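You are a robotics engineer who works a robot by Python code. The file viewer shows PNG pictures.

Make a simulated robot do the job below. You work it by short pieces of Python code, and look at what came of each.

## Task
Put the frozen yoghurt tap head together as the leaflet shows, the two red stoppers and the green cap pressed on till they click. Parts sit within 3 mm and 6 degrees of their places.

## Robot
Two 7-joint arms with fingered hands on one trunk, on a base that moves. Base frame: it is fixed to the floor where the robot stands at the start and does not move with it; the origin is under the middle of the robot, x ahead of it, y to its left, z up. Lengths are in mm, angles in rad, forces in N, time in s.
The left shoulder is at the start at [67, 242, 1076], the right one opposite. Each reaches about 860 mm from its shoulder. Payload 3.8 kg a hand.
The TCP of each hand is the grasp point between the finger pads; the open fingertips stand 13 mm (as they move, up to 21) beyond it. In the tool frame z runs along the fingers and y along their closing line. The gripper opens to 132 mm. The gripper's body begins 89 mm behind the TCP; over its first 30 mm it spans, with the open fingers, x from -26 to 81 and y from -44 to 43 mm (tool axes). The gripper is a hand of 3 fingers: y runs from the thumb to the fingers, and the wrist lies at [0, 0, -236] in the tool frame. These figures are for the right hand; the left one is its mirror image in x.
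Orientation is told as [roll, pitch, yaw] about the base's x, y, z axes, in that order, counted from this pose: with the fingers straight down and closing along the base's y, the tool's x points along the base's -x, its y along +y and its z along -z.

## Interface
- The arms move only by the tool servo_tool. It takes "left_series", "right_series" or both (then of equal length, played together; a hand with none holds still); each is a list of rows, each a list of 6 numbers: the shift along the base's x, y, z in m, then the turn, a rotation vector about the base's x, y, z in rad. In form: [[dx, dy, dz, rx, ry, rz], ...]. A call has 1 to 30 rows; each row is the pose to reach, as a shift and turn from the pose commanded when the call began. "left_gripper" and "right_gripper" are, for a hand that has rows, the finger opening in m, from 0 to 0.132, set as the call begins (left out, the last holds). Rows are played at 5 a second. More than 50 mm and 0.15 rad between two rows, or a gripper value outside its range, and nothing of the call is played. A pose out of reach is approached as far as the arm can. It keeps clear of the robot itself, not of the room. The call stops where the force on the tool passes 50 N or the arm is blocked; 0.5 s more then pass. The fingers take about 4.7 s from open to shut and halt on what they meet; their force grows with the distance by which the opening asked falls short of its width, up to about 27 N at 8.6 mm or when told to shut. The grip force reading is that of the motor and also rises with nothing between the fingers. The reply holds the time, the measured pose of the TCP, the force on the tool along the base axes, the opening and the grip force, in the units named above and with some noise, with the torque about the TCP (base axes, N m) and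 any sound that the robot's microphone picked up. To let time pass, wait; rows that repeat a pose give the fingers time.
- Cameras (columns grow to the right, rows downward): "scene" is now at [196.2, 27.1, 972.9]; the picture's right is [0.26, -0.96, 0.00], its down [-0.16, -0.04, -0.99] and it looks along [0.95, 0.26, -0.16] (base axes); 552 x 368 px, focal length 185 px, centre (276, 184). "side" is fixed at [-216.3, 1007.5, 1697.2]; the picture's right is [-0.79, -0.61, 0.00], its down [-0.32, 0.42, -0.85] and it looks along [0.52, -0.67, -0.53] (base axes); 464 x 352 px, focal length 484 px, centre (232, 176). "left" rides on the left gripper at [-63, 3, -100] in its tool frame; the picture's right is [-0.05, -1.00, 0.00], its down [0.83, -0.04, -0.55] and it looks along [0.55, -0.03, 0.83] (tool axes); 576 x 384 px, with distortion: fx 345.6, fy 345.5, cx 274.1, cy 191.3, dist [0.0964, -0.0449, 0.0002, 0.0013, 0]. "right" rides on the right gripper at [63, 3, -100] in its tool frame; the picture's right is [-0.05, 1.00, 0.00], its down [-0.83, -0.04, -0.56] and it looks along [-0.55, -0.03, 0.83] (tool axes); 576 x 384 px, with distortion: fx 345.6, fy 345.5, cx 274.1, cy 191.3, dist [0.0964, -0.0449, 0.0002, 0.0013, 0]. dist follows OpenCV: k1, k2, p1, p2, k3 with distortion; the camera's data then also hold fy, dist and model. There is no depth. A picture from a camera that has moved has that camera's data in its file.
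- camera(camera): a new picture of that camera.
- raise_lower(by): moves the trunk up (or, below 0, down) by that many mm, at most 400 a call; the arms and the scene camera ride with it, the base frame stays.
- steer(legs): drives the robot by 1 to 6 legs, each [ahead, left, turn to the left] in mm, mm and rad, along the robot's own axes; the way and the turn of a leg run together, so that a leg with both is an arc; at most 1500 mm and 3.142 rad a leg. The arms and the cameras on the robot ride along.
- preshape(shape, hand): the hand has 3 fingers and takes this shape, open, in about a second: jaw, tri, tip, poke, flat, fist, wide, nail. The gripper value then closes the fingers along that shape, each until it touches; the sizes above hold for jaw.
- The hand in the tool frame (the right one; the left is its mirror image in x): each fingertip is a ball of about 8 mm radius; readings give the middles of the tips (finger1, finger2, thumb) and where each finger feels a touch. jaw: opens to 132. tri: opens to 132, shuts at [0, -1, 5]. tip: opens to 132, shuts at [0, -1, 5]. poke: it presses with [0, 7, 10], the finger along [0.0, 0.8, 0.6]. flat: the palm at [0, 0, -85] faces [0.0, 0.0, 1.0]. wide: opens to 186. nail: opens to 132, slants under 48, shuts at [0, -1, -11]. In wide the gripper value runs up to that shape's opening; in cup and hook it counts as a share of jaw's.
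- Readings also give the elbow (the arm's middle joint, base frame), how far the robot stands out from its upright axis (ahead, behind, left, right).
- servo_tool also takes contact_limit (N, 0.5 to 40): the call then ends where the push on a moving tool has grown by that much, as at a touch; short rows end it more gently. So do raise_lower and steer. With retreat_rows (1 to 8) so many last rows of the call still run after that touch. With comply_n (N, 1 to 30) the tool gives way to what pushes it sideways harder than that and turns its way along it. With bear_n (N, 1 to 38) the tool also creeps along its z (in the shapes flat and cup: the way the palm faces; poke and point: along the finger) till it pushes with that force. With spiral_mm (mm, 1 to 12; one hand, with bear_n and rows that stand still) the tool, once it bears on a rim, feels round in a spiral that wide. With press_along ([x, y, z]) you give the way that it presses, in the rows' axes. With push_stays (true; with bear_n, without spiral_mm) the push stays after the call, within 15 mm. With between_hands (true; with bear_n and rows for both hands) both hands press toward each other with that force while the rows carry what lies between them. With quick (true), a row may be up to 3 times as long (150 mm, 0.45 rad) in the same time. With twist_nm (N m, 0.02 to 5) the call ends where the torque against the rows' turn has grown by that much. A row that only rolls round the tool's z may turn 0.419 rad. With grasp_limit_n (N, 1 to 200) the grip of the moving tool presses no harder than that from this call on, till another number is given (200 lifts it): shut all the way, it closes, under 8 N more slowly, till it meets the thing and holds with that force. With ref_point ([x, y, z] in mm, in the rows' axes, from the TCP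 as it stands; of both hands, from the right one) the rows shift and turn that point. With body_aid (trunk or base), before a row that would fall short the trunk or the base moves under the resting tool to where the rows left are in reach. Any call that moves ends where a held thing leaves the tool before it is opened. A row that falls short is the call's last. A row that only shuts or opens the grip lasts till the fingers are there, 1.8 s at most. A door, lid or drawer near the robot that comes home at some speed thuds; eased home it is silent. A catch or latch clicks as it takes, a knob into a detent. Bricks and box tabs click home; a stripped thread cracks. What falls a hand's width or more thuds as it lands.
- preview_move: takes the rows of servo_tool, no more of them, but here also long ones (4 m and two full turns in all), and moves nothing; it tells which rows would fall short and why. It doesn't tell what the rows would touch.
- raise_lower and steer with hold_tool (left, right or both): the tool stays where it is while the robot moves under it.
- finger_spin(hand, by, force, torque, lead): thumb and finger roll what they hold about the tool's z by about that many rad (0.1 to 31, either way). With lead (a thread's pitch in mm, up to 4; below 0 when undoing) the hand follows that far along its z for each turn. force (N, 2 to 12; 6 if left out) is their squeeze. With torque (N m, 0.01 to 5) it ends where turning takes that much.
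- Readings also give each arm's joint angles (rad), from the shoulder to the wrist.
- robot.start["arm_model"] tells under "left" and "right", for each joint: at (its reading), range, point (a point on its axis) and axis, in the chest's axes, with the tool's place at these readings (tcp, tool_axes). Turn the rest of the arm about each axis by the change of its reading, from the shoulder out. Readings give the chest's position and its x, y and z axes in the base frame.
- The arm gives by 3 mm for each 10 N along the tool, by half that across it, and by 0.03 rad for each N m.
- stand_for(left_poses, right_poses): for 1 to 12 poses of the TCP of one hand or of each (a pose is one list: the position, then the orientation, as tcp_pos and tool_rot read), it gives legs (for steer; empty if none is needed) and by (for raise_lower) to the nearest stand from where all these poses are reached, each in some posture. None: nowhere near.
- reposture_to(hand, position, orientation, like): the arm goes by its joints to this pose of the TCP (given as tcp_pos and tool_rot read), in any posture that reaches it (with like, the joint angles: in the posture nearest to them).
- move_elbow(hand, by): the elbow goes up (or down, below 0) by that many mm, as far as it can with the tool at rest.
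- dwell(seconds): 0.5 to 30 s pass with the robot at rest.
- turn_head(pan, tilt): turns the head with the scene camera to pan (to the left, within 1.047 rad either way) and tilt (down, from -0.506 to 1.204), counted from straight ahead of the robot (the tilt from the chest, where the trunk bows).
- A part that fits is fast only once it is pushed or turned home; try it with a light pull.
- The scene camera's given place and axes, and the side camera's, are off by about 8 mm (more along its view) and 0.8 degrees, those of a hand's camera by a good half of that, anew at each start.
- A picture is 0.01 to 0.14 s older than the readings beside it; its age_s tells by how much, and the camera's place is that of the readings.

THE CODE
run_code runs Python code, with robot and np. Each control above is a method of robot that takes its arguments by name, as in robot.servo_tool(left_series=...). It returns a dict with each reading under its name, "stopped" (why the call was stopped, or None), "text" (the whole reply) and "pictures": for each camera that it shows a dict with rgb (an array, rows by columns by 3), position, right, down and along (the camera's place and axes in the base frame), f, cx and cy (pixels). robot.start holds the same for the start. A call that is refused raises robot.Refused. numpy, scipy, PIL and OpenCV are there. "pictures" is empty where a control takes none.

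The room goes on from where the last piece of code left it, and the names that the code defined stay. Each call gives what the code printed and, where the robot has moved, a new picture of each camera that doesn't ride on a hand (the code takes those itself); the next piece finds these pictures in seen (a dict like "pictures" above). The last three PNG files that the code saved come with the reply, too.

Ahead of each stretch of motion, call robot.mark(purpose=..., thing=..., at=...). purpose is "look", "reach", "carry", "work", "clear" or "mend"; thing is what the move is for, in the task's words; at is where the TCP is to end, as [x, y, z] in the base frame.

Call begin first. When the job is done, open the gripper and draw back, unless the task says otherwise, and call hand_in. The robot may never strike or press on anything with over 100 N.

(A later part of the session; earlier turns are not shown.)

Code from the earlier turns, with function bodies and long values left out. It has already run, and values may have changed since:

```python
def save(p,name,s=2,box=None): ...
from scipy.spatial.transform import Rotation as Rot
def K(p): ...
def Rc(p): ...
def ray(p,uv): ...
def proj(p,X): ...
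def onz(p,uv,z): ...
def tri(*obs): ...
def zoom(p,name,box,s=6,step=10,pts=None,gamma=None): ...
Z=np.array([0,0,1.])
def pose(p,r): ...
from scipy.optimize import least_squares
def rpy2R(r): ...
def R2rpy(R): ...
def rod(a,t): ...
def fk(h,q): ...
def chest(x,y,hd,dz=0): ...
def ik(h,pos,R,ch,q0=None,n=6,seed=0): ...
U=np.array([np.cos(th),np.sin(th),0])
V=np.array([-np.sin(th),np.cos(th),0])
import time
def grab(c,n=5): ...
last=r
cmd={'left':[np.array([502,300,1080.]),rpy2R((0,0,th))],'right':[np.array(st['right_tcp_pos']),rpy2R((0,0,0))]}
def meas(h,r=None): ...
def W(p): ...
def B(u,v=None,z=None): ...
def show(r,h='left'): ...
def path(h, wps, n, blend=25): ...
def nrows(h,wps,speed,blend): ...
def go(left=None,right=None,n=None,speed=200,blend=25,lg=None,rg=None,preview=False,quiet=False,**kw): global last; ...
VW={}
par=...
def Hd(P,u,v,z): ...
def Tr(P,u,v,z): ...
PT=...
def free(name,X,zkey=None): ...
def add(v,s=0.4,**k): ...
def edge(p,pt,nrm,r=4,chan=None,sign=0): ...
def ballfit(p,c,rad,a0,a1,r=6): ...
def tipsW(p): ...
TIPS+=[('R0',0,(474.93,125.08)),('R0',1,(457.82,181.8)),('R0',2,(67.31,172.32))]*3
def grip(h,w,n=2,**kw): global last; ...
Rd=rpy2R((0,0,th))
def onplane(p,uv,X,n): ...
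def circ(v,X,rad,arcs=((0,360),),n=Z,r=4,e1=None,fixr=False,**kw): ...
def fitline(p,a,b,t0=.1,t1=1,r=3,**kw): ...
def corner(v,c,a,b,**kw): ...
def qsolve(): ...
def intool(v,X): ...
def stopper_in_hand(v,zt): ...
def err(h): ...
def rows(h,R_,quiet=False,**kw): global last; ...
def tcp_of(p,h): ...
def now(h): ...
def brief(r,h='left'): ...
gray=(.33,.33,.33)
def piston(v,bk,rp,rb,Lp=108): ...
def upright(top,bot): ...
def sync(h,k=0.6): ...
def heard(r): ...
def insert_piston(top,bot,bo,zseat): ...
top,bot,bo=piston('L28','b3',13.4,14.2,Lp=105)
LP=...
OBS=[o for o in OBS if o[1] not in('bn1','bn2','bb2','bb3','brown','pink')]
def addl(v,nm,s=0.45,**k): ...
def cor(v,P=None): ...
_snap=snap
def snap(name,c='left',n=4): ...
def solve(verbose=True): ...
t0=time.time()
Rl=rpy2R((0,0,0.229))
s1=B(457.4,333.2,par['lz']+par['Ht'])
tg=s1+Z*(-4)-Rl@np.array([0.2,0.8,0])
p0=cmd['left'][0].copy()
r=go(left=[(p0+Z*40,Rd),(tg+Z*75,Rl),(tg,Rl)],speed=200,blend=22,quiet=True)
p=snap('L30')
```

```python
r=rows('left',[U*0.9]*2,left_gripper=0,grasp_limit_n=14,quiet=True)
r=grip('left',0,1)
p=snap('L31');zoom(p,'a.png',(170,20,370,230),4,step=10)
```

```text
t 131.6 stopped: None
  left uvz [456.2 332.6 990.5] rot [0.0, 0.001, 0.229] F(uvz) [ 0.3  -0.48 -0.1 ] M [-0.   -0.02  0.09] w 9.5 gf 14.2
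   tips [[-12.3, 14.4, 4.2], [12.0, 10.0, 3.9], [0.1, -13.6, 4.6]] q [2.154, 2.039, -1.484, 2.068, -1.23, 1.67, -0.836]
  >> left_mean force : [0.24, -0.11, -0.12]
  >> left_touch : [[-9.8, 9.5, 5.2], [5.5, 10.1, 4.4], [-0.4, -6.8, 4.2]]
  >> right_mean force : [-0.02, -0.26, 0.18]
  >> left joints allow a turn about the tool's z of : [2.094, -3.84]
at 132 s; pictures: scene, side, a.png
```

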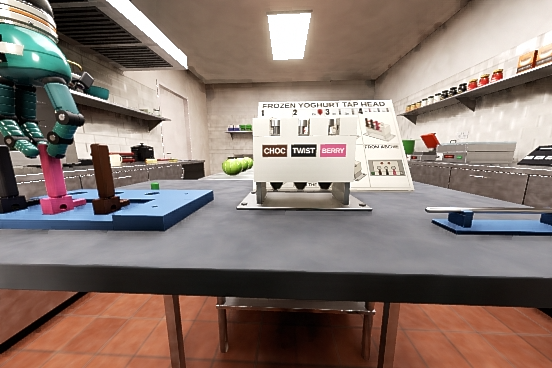

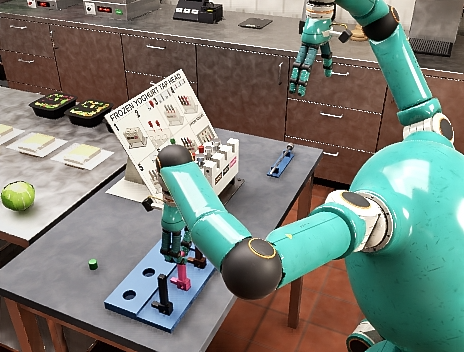

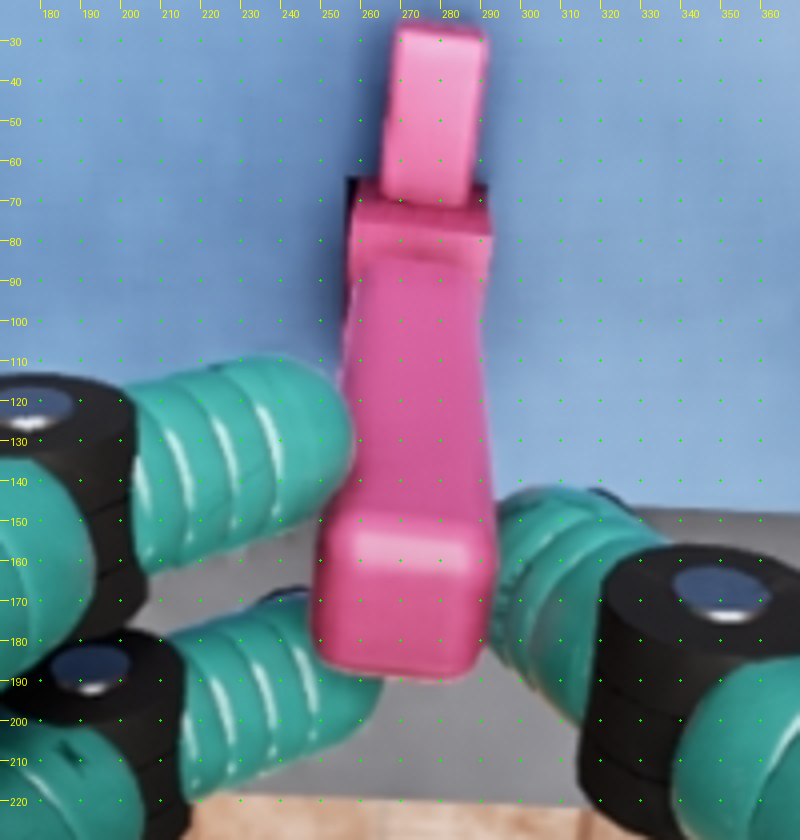

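```python
ch=(np.array(last['chest position']),np.array(last['chest axes']).T)
Ul=rod(Z,0.229)[:,0];Vl=rod(Z,0.229)[:,1]
Rt=rod(Ul,-np.radians(47))@rpy2R((0,0,0.229-np.pi/2))
print(W(Rt.T))
q=np.array(last['left_joint angles'])
for X in [(457,337,980),(457,417,980),(458,257,980),(528,-92,1140),(542,-92,1105),(528,8,1140)]:
    a=ik('left',B(X),Rt,ch,q0=q,n=1);print(X,a[0],round(a[1],1),round(a[2],2),W(a[3]))
go(left=[(B(457,337,1010),Rt),(B(457,337,980),Rt),(B(457,337,1110),Rt),(B(490,150,1140),Rt),(B(528,-92,1140),Rt),(B(542,-92,1105),Rt),(B(457,417,1100),Rt),(B(457,417,980),Rt)],preview=True)
```

```text
[[-0.    0.68 -0.73]
 [ 1.    0.    0.  ]
 [ 0.   -0.73 -0.68]]
(457, 337, 980) [ 2.68  2.32 -2.16  1.74 -0.76  1.52 -2.95] 0.1 0.06 [ 159.66  530.64 1109.51]
(457, 417, 980) [ 2.97  2.4  -2.23  1.46 -0.92  1.82 -3.  ] 5.7 0.0 [ 168.82  526.51 1070.53]
(458, 257, 980) [ 2.52  2.22 -2.08  1.96 -0.7   1.25 -2.84] 0.1 0.17 [ 174.71  527.65 1139.13]
(528, -92, 1140) [ 2.06  1.17 -1.    1.67 -1.06  1.16 -1.86] 0.0 0.84 [ 421.14  334.19 1182.78]
(542, -92, 1105) [ 2.02  1.18 -1.07  1.68 -1.05  1.09 -1.93] 0.0 0.84 [ 421.86  338.7  1172.81]
(528, 8, 1140) [ 1.97  1.44 -0.96  1.75 -0.88  1.22 -2.04] 0.0 0.77 [ 375.78  409.04 1181.04]
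30 left hand would fall short: row 29, 30 (row 29: joint 1, 7 at its end (1 is at the shoulder); short by 8.0 mm and 0.0 rad; another posture of the arm reaches the last pose; with body_aid the robot looks for a place from which the rows are in reach)
left fingertips at the last pose, as now bent (base frame): [[368.0, 501.0, 984.0], [360.0, 517.0, 967.0], [340.0, 503.0, 976.0]]
at 132 s; pictures: scene, side
```

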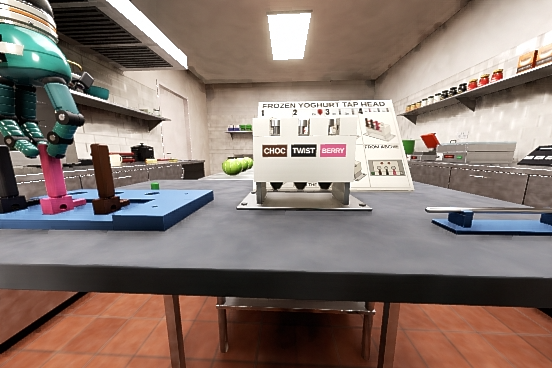

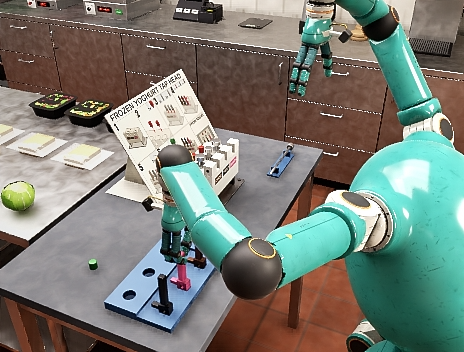

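```python
for tl in (35,40,44):
    Rt=rod(Ul,-np.radians(tl))@rpy2R((0,0,0.229-np.pi/2))
    for X in [(457,337,980),(457,417,980),(457,417,1060)]:
        a=ik('left',B(X),Rt,ch,q0=q,n=1);print(tl,X,a[0],round(a[1],1),round(a[2],2),W(a[3]))
    go(left=[(B(457,337,1010),Rt),(B(528,-92,1140),Rt),(B(457,417,1060),Rt),(B(457,417,980),Rt)],preview=True)
for tl in (40,):
    Rf=rod(Vl,-np.radians(tl))@Rl
    for X in [(453,333,980),(453,413,980),(453,253,980),(453,333,1110),(528,-96,1140),(528,4,1140)]:
        a=ik('left',B(X),Rf,ch,q0=q,n=1);print('fwd',tl,X,a[0],round(a[1],1),round(a[2],2),W(a[3]))
```

```text
35 (457, 337, 980) [ 2.5   2.26 -1.97  1.84 -0.87  1.49 -2.84] 0.1 0.16 [ 164.88  528.91 1138.61]
35 (457, 417, 980) [ 2.69  2.3  -2.08  1.58 -0.96  1.72 -3.  ] 0.2 0.0 [ 164.16  530.14 1114.42]
35 (457, 417, 1060) [ 2.5   2.21 -1.76  1.49 -0.85  1.84 -2.93] 0.1 0.07 [ 176.61  525.92 1151.57]
30 every row is in reach
left fingertips at the last pose, as now bent (base frame): [[368.0, 500.0, 982.0], [360.0, 519.0, 969.0], [340.0, 504.0, 976.0]]
40 (457, 337, 980) [ 2.57  2.28 -2.05  1.79 -0.82  1.5  -2.89] 0.1 0.12 [ 162.2   530.03 1126.71]
40 (457, 417, 980) [ 2.87  2.35 -2.18  1.52 -0.96  1.78 -3.  ] 0.4 0.0 [ 168.44  528.74 1090.39]
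40 (457, 417, 1060) [ 2.58  2.22 -1.85  1.45 -0.8   1.85 -2.95] 0.1 0.05 [ 176.92  526.87 1143.23]
30 every row is in reach
left fingertips at the last pose, as now bent (base frame): [[368.0, 500.0, 983.0], [360.0, 518.0, 968.0], [340.0, 504.0, 976.0]]
44 (457, 337, 980) [ 2.64  2.3  -2.12  1.76 -0.79  1.51 -2.92] 0.1 0.08 [ 160.58  530.52 1116.95]
44 (457, 417, 980) [ 2.97  2.39 -2.23  1.48 -0.96  1.82 -3.  ] 1.2 0.0 [ 171.46  526.65 1074.41]
44 (457, 417, 1060) [ 2.63  2.23 -1.91  1.41 -0.76  1.85 -2.97] 0.1 0.03 [ 177.26  527.4  1136.88]
30 every row is in reach
left fingertips at the last pose, as now bent (base frame): [[368.0, 501.0, 984.0], [360.0, 517.0, 968.0], [340.0, 504.0, 976.0]]
fwd 40 (453, 333, 980) [ 1.43  2.57 -1.11  2.51 -1.6   0.67 -0.69] 23.8 0.0 [  72.89  475.05 1269.59]
fwd 40 (453, 413, 980) [ 2.03  2.57 -1.57  2.41 -1.68  0.98 -0.94] 24.7 0.0 [  51.56  514.86 1169.27]
fwd 40 (453, 253, 980) [ 0.84  2.57 -0.42  2.51 -1.57  0.64 -0.28] 41.2 0.0 [ 146.12  418.53 1334.31]
fwd 40 (453, 333, 1110) [ 2.32  2.36 -1.19  2.4  -1.42  1.5  -0.76] 0.1 0.11 [ 117.88  527.69 1157.93]
fwd 40 (528, -96, 1140) [ 2.61  0.81 -1.48  1.74 -1.62  1.65  0.1 ] 0.0 0.35 [ 389.14  201.65 1303.31]
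fwd 40 (528, 4, 1140) [ 2.58  1.12 -1.45  2.01 -1.61  1.66  0.05] 0.0 0.35 [ 380.67  301.02 1292.05]
at 132 s; pictures: scene, side
```

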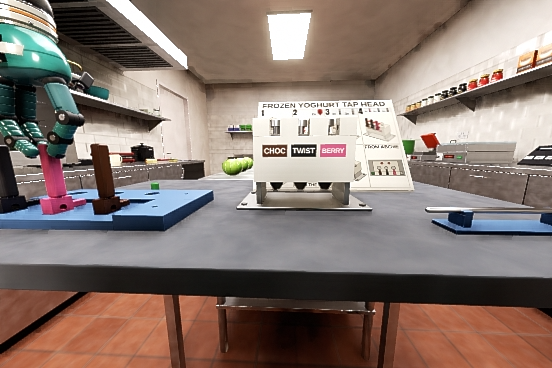

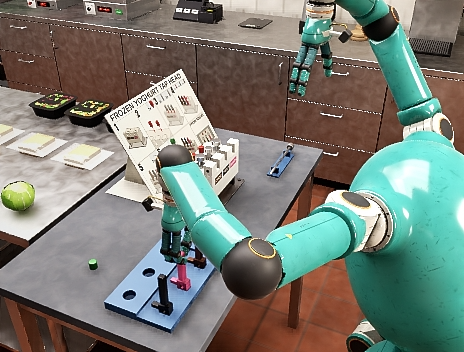

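```python
Rt=rod(Ul,-np.radians(42))@rpy2R((0,0,0.229-np.pi/2))
gp=np.array([0.6,0.,4.7])
s1=B(457.4,333.2,par['lz']+par['Ht']);tg=s1-Z*17-Rt@gp
robot.mark(purpose='mend',thing='pink lever',at=tg.tolist())
r=grip('left',34,1)
r=go(left=[(tg,Rt)],quiet=True);brief(r);print(r['left_joint angles'])
p=snap('L32');zoom(p,'a.png',(130,80,400,300),4,step=10,pts=proj(cor(p),[s1]+[s1-Z*k+a*Ul+b*Vl for a in(8,-8) for b in (8,-8) for k in (0,)]+[PT['pk'+k](par) for k in ('ntL','ntR','btL','btR','bbL','fbL','ftL')]));print(intool('L32',s1-Z*17))
```

```text
t 132.9 stopped: None
  left uvz [456.13 332.72 990.7 ] rot [0.0, 0.001, 0.227] F(uvz) [-0.41 -0.01 -1.  ] M [0.01 0.01 0.  ] w 34.2 gf 0.0
   tips [[-12.1, 24.7, 5.2], [11.5, 24.7, 4.4], [-0.1, -25.6, 3.1]] q [2.154, 2.039, -1.484, 2.068, -1.23, 1.672, -0.84]
  >> left_mean force : [-0.11, 0.03, -0.02]
  >> right_mean force : [0.01, -0.05, 0.04]
  >> left joints allow a turn about the tool's z of : [2.094, -3.84]
t 136.9 cmd [457.39 335.9  981.1 ] cam [455.9  336.03 979.52] tcp [457.78 335.01 978.6 ] F [ 1.12 -0.05  0.5 ] mean None w 34.7 0.1 HEARD None STOP 
[2.375, 2.253, -1.951, 1.784, -0.717, 1.438, -2.974]
[-0.57  1.49  3.62]
at 137 s; pictures: scene, side, a.png
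```

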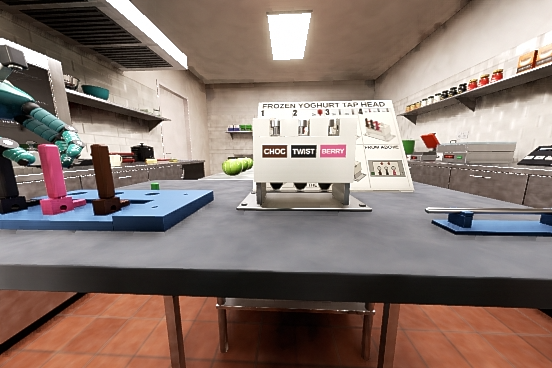

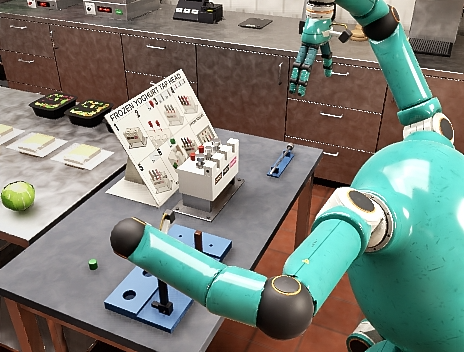

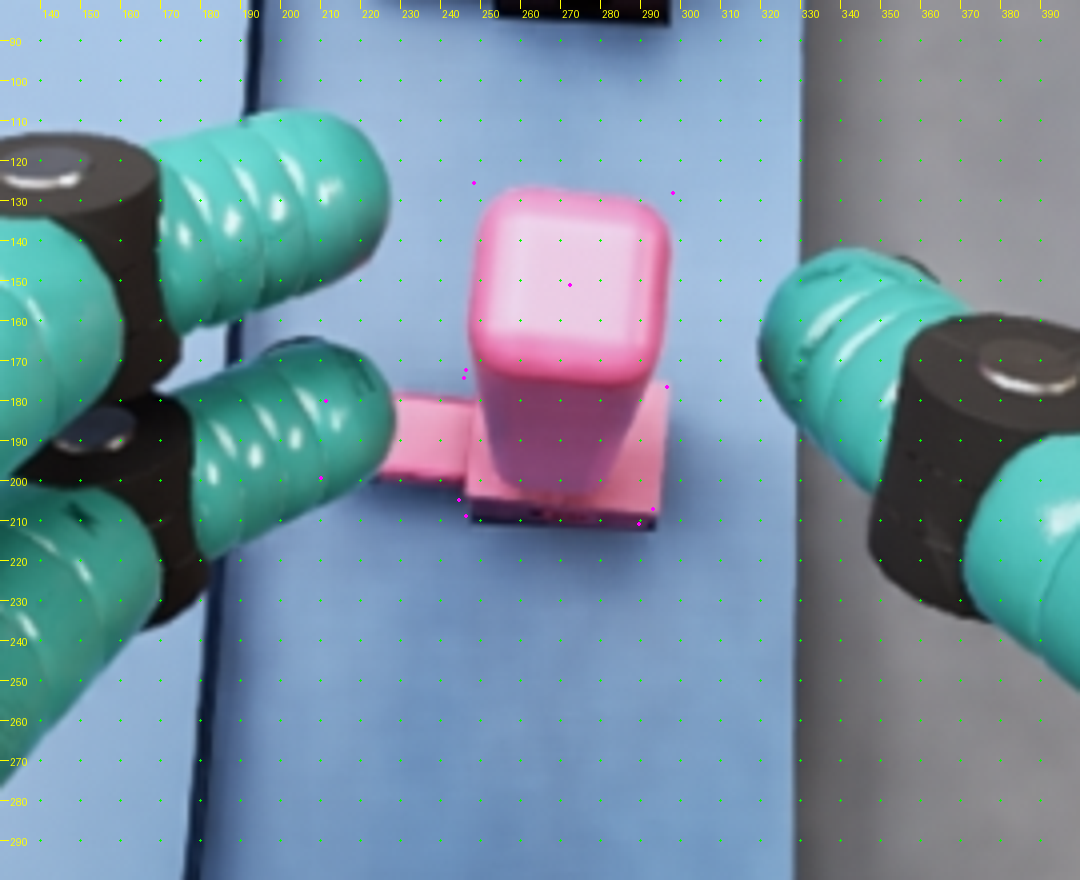

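```python
robot.mark(purpose='reach',thing='pink lever',at=cmd['left'][0].tolist())
r=rows('left',[U*0.8]*2,left_gripper=0,grasp_limit_n=14,quiet=True)
r=grip('left',0,1)
p=snap('L33');zoom(p,'a.png',(170,90,370,250),4,step=10)
```

```text
t 139.0 stopped: None
  left uvz [457.61 336.07 980.6 ] rot [-0.002, -0.733, -1.342] F(uvz) [-0.69  0.57  0.  ] M [0.02 0.02 0.01] w 12.6 gf 14.5
   tips [[-11.7, 13.0, 5.4], [11.6, 14.2, 4.7], [0.0, -14.3, 4.0]] q [2.375, 2.25, -1.95, 1.78, -0.717, 1.44, -2.972]
  >> left_mean force : [-0.09, 0.22, -0.04]
  >> left_touch : [[-10.2, 9.0, 3.8], [12.0, 7.1, 5.5], [0.0, -8.4, 3.8]]
  >> right_mean force : [0.21, 0.02, 0.21]
  >> left joints allow a turn about the tool's z of : [0.0, -6.283]
at 139 s; pictures: scene, side, a.png
```

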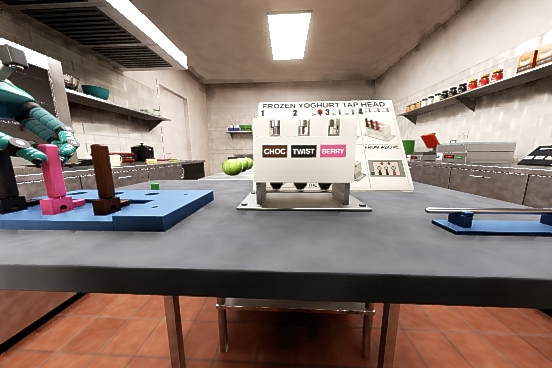

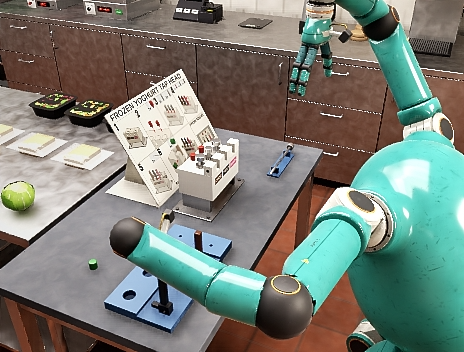

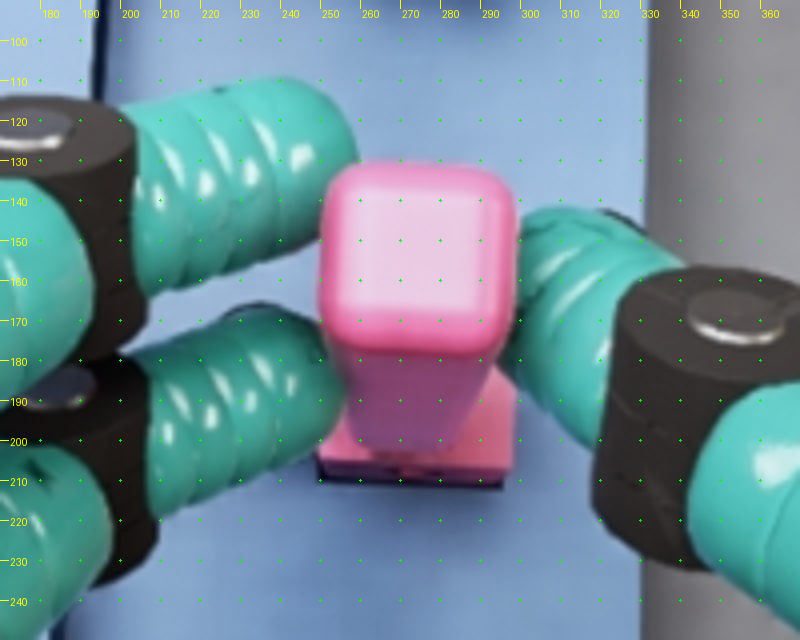

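```python
def slotpose(i,uloc,zbot): return Hd(par,uloc-12,(1-i)*par['sp'],zbot+108-17)-Rt@gp
tg=slotpose(2,12,1046);p0=cmd['left'][0].copy()
robot.mark(purpose='carry',thing='pink lever',at=slotpose(2,26,1009.7).tolist())
r=go(left=[(p0+Z*50,Rt),(B(505,265,1135),Rt),(B(524,90,1152),Rt),(tg+Z*8+V*25,Rt),(tg,Rt)],speed=170,blend=24)
p=snap('L34')
def headpts(): return [PT[f'k{i}{s}{e}'](par) for i in (1,2,3) for s in 'LR' for e in 'FB']+[PT['topFR'](par),PT['topFL'](par)]
zoom(p,'a.png',(130,90,400,384),4,step=10,pts=proj(cor(p),headpts()),gamma=1.5)
zoom(snap('S34','scene'),'b.png',(300,40,380,145),7)
```

```text
t 144.3 stopped: None
  left uvz [ 527.57  -91.1  1140.1 ] rot [-0.001, -0.736, -1.343] F(uvz) [-0.39  0.09 -0.2 ] M [ 0.    0.   -0.02] w 12.5 gf 13.6
   tips [[-11.7, 13.0, 5.4], [12.0, 13.6, 4.5], [-0.5, -15.0, 4.2]] q [2.529, 1.201, -1.658, 1.623, -0.712, 1.004, -2.07]
  >> left_touch : [[-10.6, 8.0, 3.0], [11.9, 7.7, 5.5], [-0.1, -8.7, 3.4]]
  >> left joints allow a turn about the tool's z of : [1.047, -5.411]
at 144 s; pictures: scene, side, a.png, b.png
```

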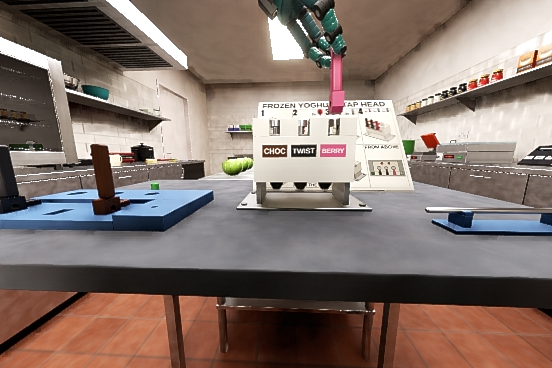

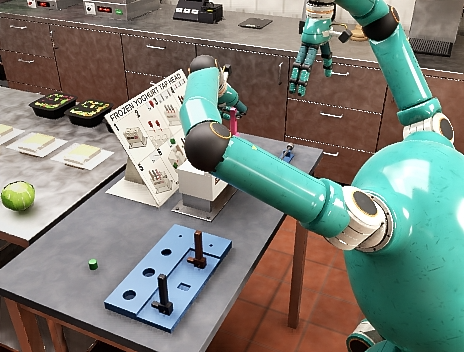

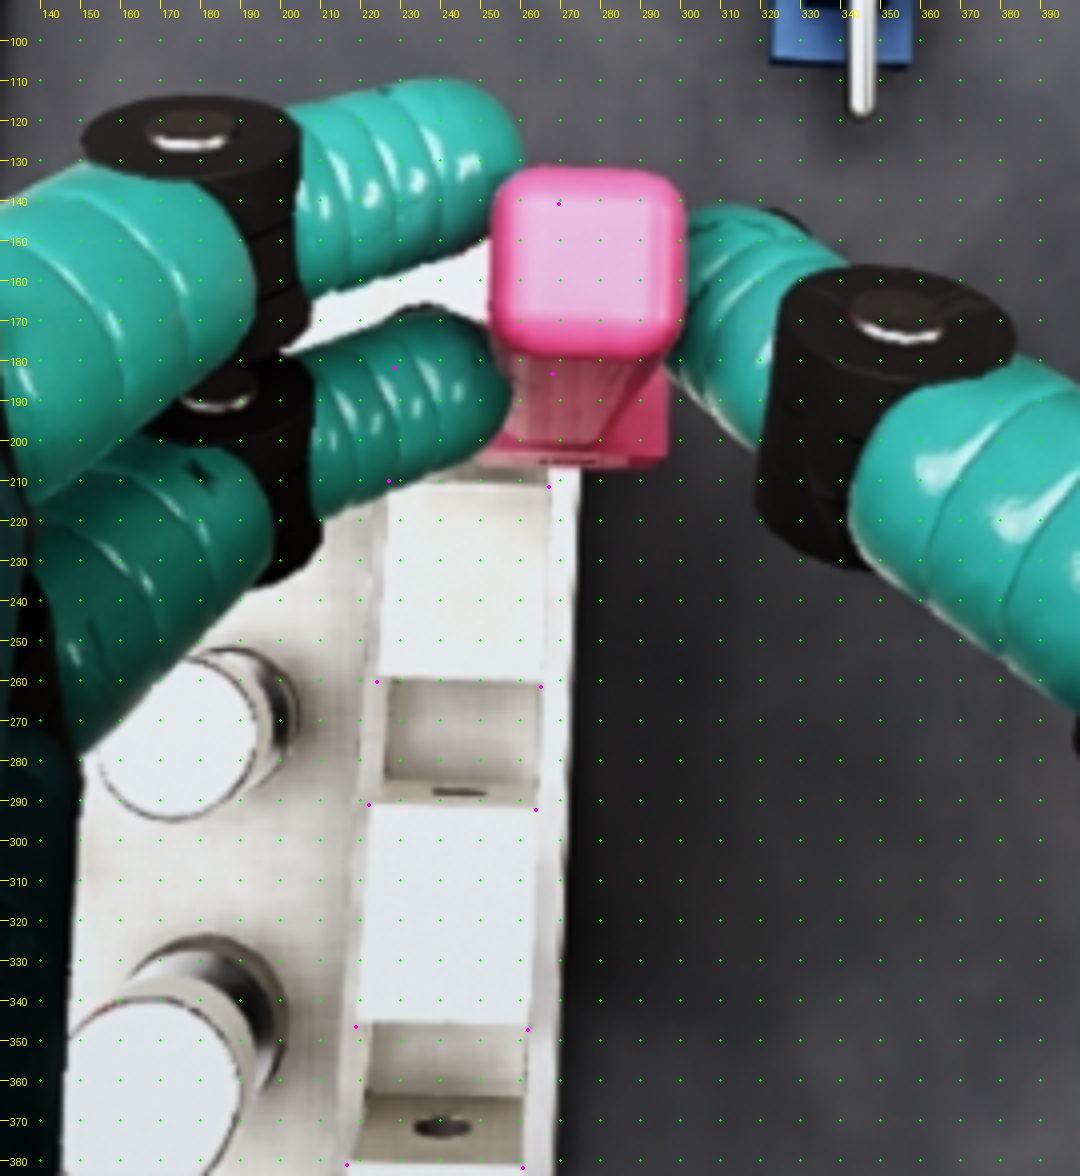

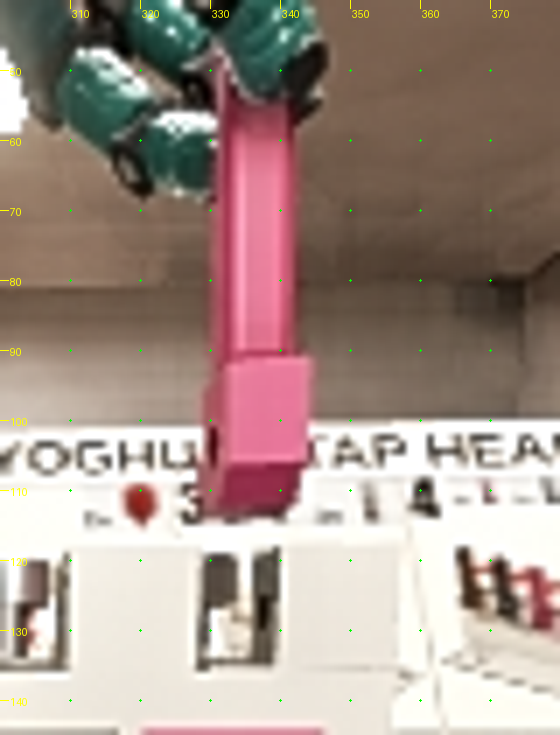

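```python
def fit_edges(items,fun,x0,sig,ranges=(5,3,2,1.5),nsamp=10,minmag=4):
    # items: (view, A, B, kwargs); fun(x,view)->(camera, point transform)
    x=np.array(x0,float)
    for rg in ranges:
        M=[]
        for v,A,Bq,kw in items:
            c,T=fun(x,v);A=np.array(A,float);Bq=np.array(Bq,float);X=A+np.linspace(0,1,nsamp)[:,None]*(Bq-A);uv=proj(c,T(X))
            d=uv[-1]-uv[0];n=np.array([-d[1],d[0]])/np.linalg.norm(d);kw=dict(kw);w=kw.pop('w',1);rm=kw.pop('rmax',9)
            if 'out' in kw:
                o=proj(c,T(X[:1]+np.array(kw.pop('out'))))[0]-uv[0]
                if o@n<0:n=-n
            e=[edge(VW[v],q,n,min(rg,rm),**kw) for q in uv];ok=np.array([m>minmag and abs(t)<min(rg,rm)-.05 and 2<q[0]<574 and 2<q[1]<382 for q,m,t in e])
            M.append((v,X,np.array([q for q,m,t in e]),n,ok*w))
        def f(x):
            out=[];cs={}
            for v,X,q,n,w in M:
                if v not in cs: cs[v]=fun(x,v)
                c,T=cs[v];out.append((proj(c,T(X))-q)@n*w/0.6)
            return np.r_[np.concatenate(out),(x-x0)/sig]
        s=least_squares(f,x,loss='soft_l1',x_scale=sig);x=s.x
    res=s.fun[:-len(x)].reshape(len(items),nsamp)*.6
    print('  med res',np.array([np.median(r_[m[4]>0]) if (m[4]>0).any() else np.nan for r_,m in zip(res,M)]),'n',[int((m[4]>0).sum()) for m in M])
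    return x,M
def reloc(v,segs,**kw):
    def fun(x,v):
        P=dict(par);P.update({v+'.'+str(i):x[i] for i in range(6)});return cor(v,P),lambda X:X
    k=1 if VW[v]['cam']!='scene' else 4
    x,M=fit_edges([(v,Hd(par,*a),Hd(par,*b),k_) for a,b,k_ in segs],fun,np.zeros(6),np.array([1,1,1,2,2,2.])*k,**kw)
    par.update({v+'.'+str(i):float(x[i]) for i in range(6)});print('  reloc',v,x)
def hsegs(vs):
    zt=par['zt'];out=[]
    for vv,sg in vs: out.append(((3,vv,zt),(23,vv,zt),dict(chan=gray,sign=-1,out=sg*V)))
    return out
sw=par['sw']
reloc('L34',hsegs([(-50+sw,-1),(-sw,1),(sw,-1),(50-sw,1),(50+sw,-1)])+[((par['pu'],-30,par['zp']),(par['pu'],100,par['zp']),dict(chan=gray,sign=-1,out=-U))],ranges=(3,2,1.5))
snap('R34','right')
pk=(1,-1,0)
def lever_items(v,chan):
    k=lambda o,**kw:dict(chan=chan,sign=-1,out=o,**kw)
    zt=105.5
    return [(v,(-15,-8,zt),(-9,-8,zt),k((0,-1,0))),(v,(-4,-4,zt),(-4,4,zt),k((1,0,0))),(v,(-20,-4,zt),(-20,4,zt),k((-1,0,0))),
            (v,(-26,-1,29.5),(-26,8,29.5),k((-1,0,0))),(v,(-2,9,0),(-12,9,0),k((0,1,0))),(v,(-17,9,0),(-24,9,0),k((0,1,0)))]
def lever_fit(v,items,x0=np.zeros(6),sig=np.array([3,3,1,50,50,80.])):
    T,R=VW[v]['tcp'];G=T+R@gp;Rl0=R@Rt.T@rod(Z,0.229);g0=np.array([-12,0,91.])
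    def pose(x): return G+B(x[:3]),Rot.from_rotvec(B(x[3:])/1000).as_matrix()@Rl0
    def fun(x,vv):
        g,Rr_=pose(x);return cor(vv),lambda X:g+(X-g0)@Rr_.T
    x,M=fit_edges(items,fun,x0,sig);g,Rr_=pose(x)
    e=Rot.from_matrix(Rr_@rod(Z,par['th']).T).as_rotvec()
    print('  x',x,'rot err (uvz, mrad)',W(e)*1000,'back-bottom local',loc(g+Rr_@(-g0)))
    return g,Rr_,M,fun(x,v)[1]
def loc(X): return (np.array(X)-Hd(par,0,0,0))@rod(Z,par['th'])
g,Rr_,M,T=lever_fit('L34',lever_items('L34',pk))
cs=np.array([(a,b,c) for a in(0,-26) for b in(9,-9) for c in(0,29.5)]+[(20.3,5.5,18.5),(20.3,-5.5,18.5),(-12,0,108),(-13,9,15)])
zoom(VW['L34'],'a.png',(220,120,320,230),8,pts=np.r_[proj(cor('L34'),np.r_[T(cs),headpts()]),np.concatenate([m[2][m[4]>0] for m in M])])
zoom(VW['R34'],'b.png',(250,190,350,300),8,pts=proj(cor('R34'),np.r_[T(cs),headpts()]))
```

```text
med res [ 0.21  0.38  0.26  0.45  0.32 -0.  ] n [9, 10, 6, 10, 10, 10]
  reloc L34 [-0.46  0.44 -0.36  0.23 -0.71 -0.32]
  med res [ 0.01 -0.   -0.02  0.02  0.09 -0.21] n [10, 10, 10, 10, 10, 10]
  x [  0.32   0.52   1.49 -31.85   3.65  14.03] rot err (uvz, mrad) [-33.71   3.49   9.92] back-bottom local [  10.95  -51.55 1046.65]
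at 144 s; pictures: a.png, b.png
```

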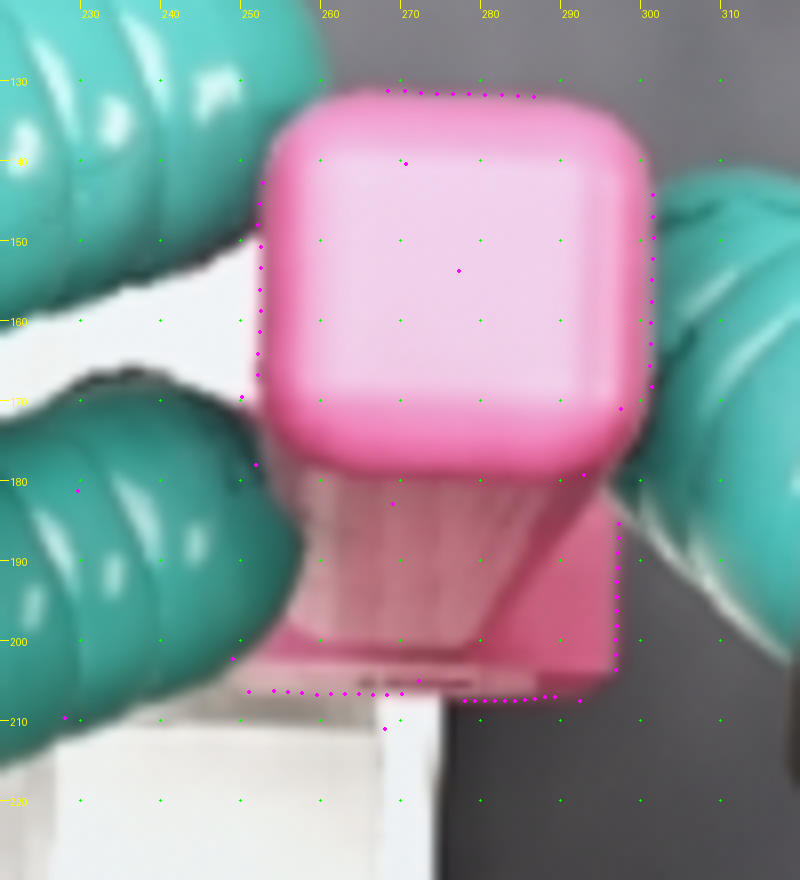

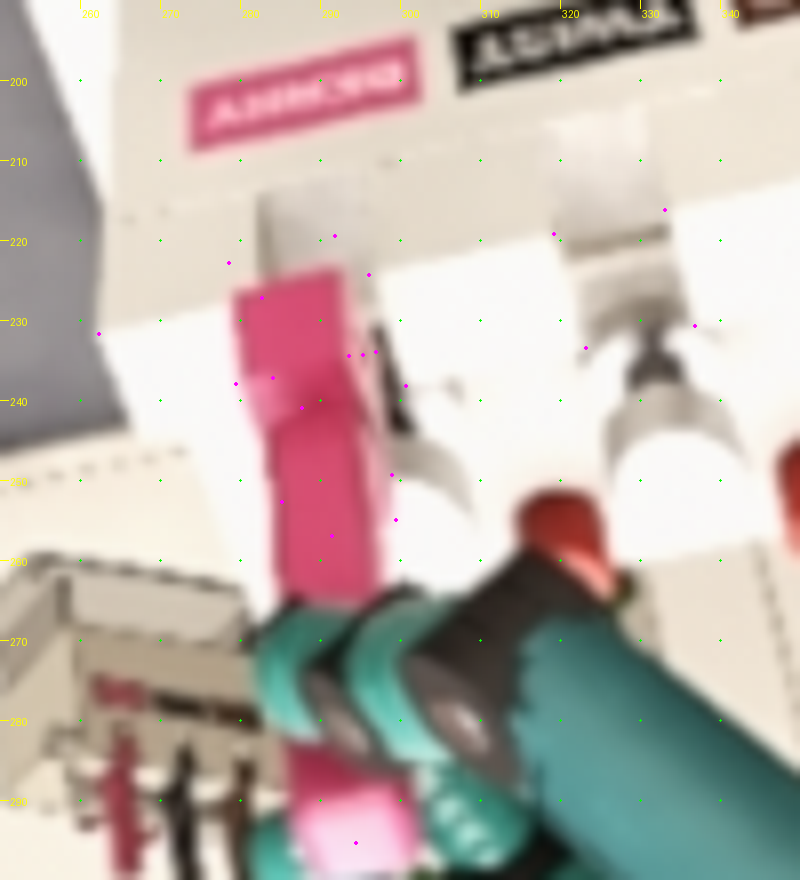

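```python
g0=np.array([-12,0,91.])
def lever_target(g,Rr_,i):
    Rw=rod(Z,par['th']);dR=Rw@Rr_.T;c0,R0_=cmd['left'][0].copy(),cmd['left'][1].copy()
    def at(u,zb,dv=0):
        gt=Hd(par,u,(1-i)*par['sp']+dv,zb)+Rw@g0
        return (c0+(gt-g)+R0_@gp-dR@R0_@gp,dR@R0_)
    return at
at=lever_target(g,Rr_,2)
def go_line(h,wps,**kw):
    # like go, but keeps the commanded pose on the last straight leg after a stop
    a=np.array(wps[-2][0]) if len(wps)>1 else cmd[h][0].copy();b=np.array(wps[-1][0])
    r=go(**{h:wps},quiet=True,**kw)
    if r['stopped']:
        d=(b-a)/np.linalg.norm(b-a);cmd[h]=[a+d*((meas(h)[0]-a)@d),np.array(wps[-1][1])]
    brief(r,h);return r
r=go_line('left',[at(12,1043),at(12,1011.5)],speed=25,blend=1.5,contact_limit=3)
```

```text
t 147.1 cmd [ 529.59  -94.81 1105.84] cam [ 529.05  -93.95 1104.72] tcp [ 529.12  -93.3  1104.2 ] F [-0.02 -0.1  -1.1 ] mean None w 12.5 14.1 HEARD None STOP
at 147 s; pictures: scene, side
```

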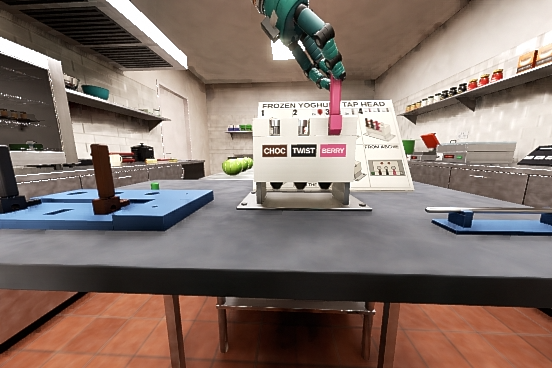

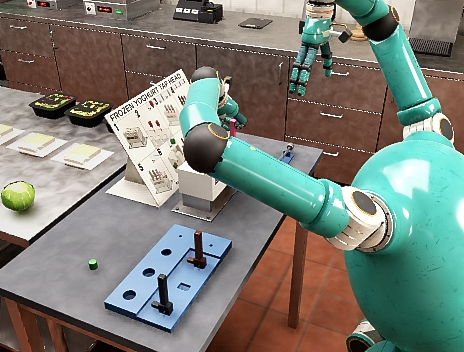

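```python
r=go_line('left',[at(27.5,1011.5)],speed=15,contact_limit=2)
p=snap('L35');zoom(p,'a.png',(170,110,340,320),4.5,step=10,pts=proj(cor(p),headpts()),gamma=1.5)
zoom(snap('R35','right'),'b.png',(250,190,350,290),7)
zoom(snap('S35','scene'),'c.png',(300,70,370,150),7)
```

```text
t 149.0 cmd [ 545.09  -94.7  1105.84] cam [ 543.17  -93.64 1103.03] tcp [ 543.39  -94.62 1104.1 ] F [-0.03  0.31 -1.  ] mean None w 12.5 13.5 HEARD None STOP
at 149 s; pictures: scene, side, a.png, b.png, c.png
```

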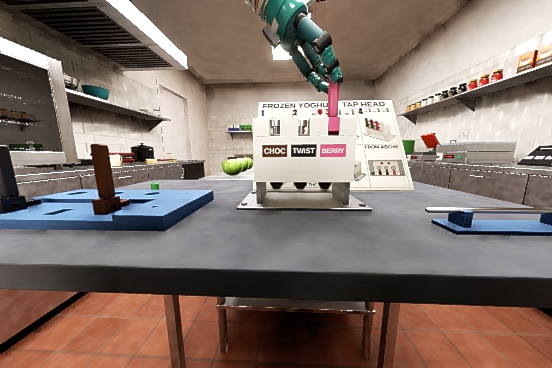

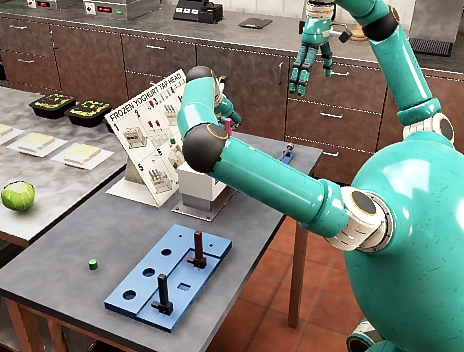

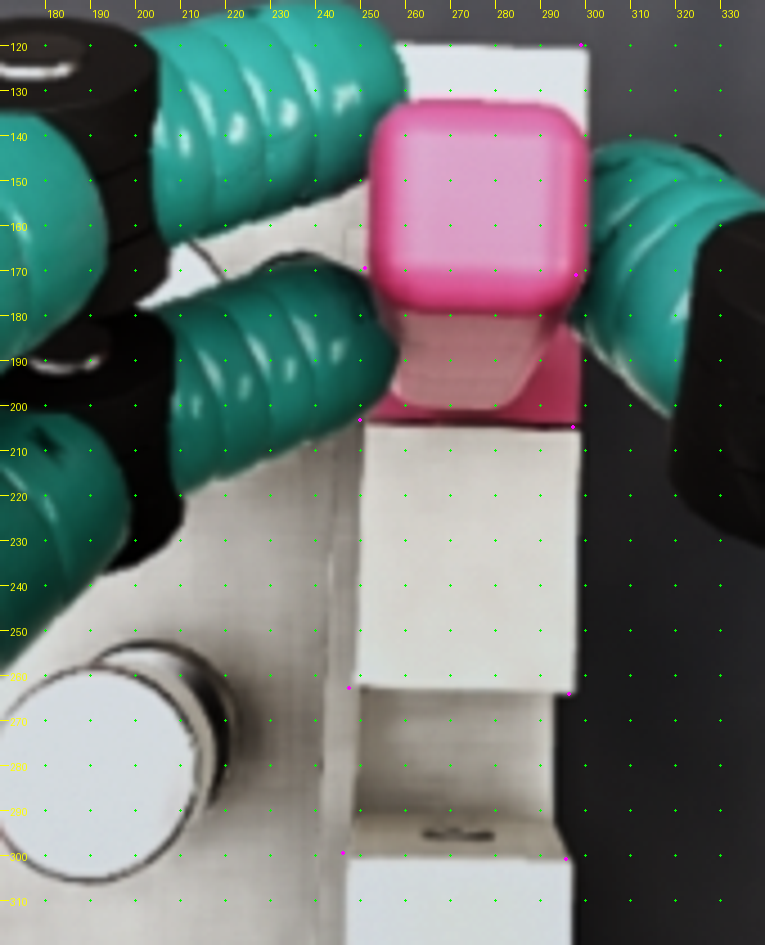

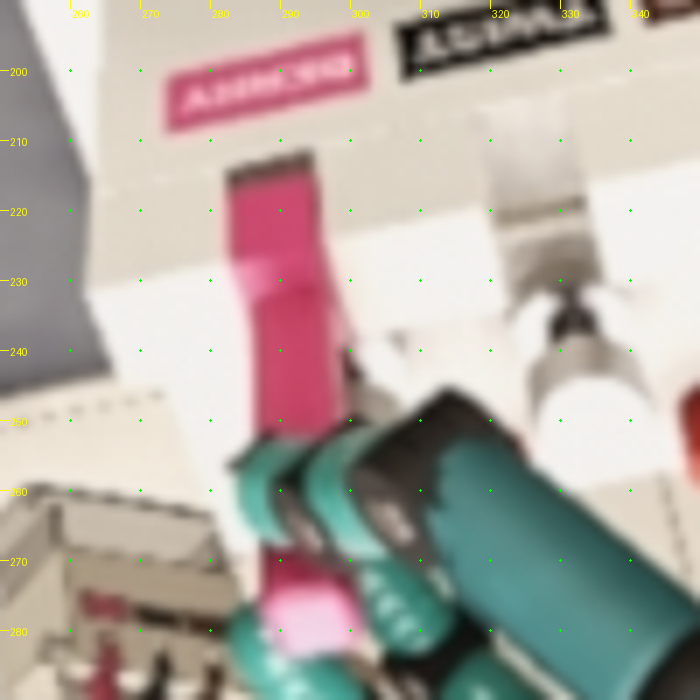

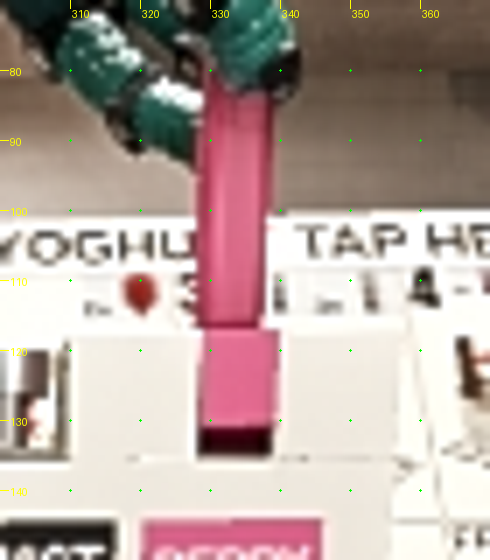

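```python
r=go_line('left',[at(27.2,1009.2)],speed=10,contact_limit=2)
robot.mark(purpose='clear',thing='pink lever',at=(cmd['left'][0]+Z*35+V*30).tolist())
r=grip('left',32,1);heard(r);sync('left')
p=snap('L36');zoom(p,'a.png',(170,110,340,320),4.5,step=10,gamma=1.5)
zoom(snap('S36','scene'),'c.png',(300,70,370,150),7)
```

```text
t 149.6 cmd [ 544.79  -94.7  1103.54] cam [ 543.13  -93.81 1102.54] tcp [ 543.34  -94.81 1103.6 ] F [0.53 0.08 0.2 ] mean None w 12.5 14.4 HEARD None STOP 
t 150.8 stopped: None
  left uvz [ 544.43  -93.63 1103.6 ] rot [0.009, -0.7, -1.357] F(uvz) [ 1.41 -0.12 -0.1 ] M [ 0.01 -0.01  0.03] w 31.7 gf 0.0
   tips [[-12.6, 22.7, 4.4], [12.2, 24.7, 4.9], [0.0, -24.3, 4.3]] q [2.478, 1.171, -1.689, 1.609, -0.738, 0.97, -2.117]
  >> left_mean force : [-0.3, 0.17, 0.87]
  >> right_mean force : [-0.09, 0.04, 0.18]
  >> left joints allow a turn about the tool's z of : [1.047, -5.585]
sync [-1.    0.46 -0.54] [ 0.07 -3.5   0.57]
at 151 s; pictures: scene, side, a.png, c.png
```

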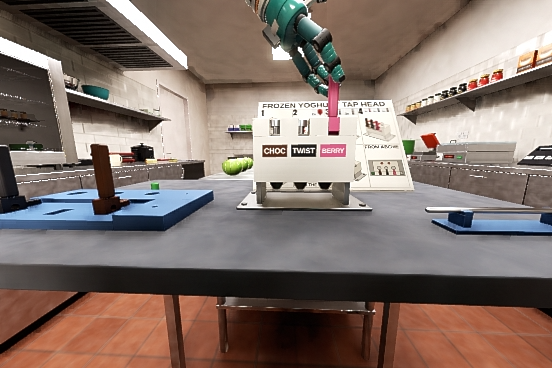

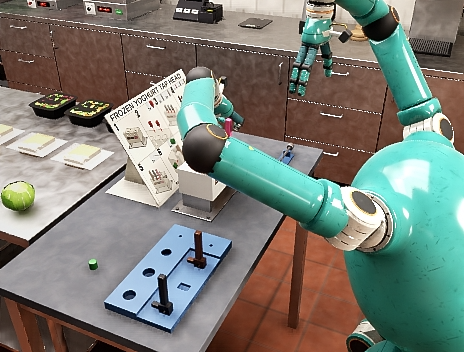

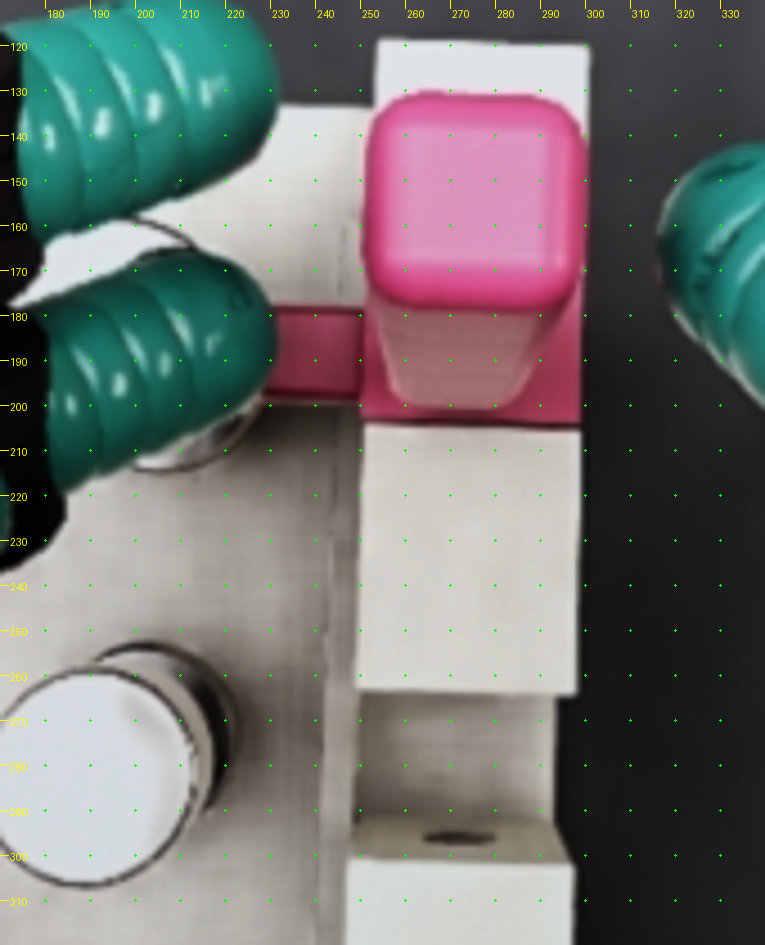

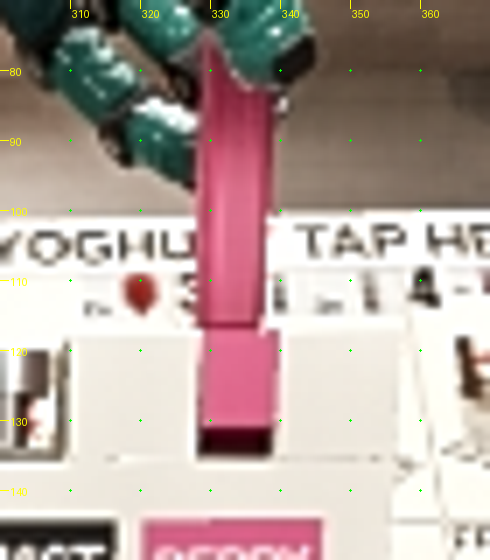

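```python
s1=B(456.5,413.2,par['lz']+par['Ht']);tg=s1-Z*17-Rt@gp;p0=cmd['left'][0].copy()
robot.mark(purpose='reach',thing='black lever',at=tg.tolist())
r=go(left=[(p0+V*70+Z*8,Rt),(tg+Z*65-V*15,Rt),(tg,Rt)],speed=200,blend=22,quiet=True);brief(r);print(r['left_joint angles'],r['left_tool_rot'])
p=snap('L37');zoom(p,'a.png',(170,90,370,250),4,step=10,gamma=0.7,pts=proj(cor(p),[s1]));print(intool('L37',s1-Z*17))
```

```text
t 155.6 cmd [456.49 415.9  981.1 ] cam [455.08 416.79 980.45] tcp [455.55 416.26 979.5 ] F [ 0.53  0.08 -0.2 ] mean None w 31.8 0.1 HEARD None STOP 
[2.896, 2.361, -2.199, 1.499, -0.949, 1.794, -3.011] [0.001, -0.734, -1.344]
[-0.51  1.4   4.83]
at 156 s; pictures: scene, side, a.png
```

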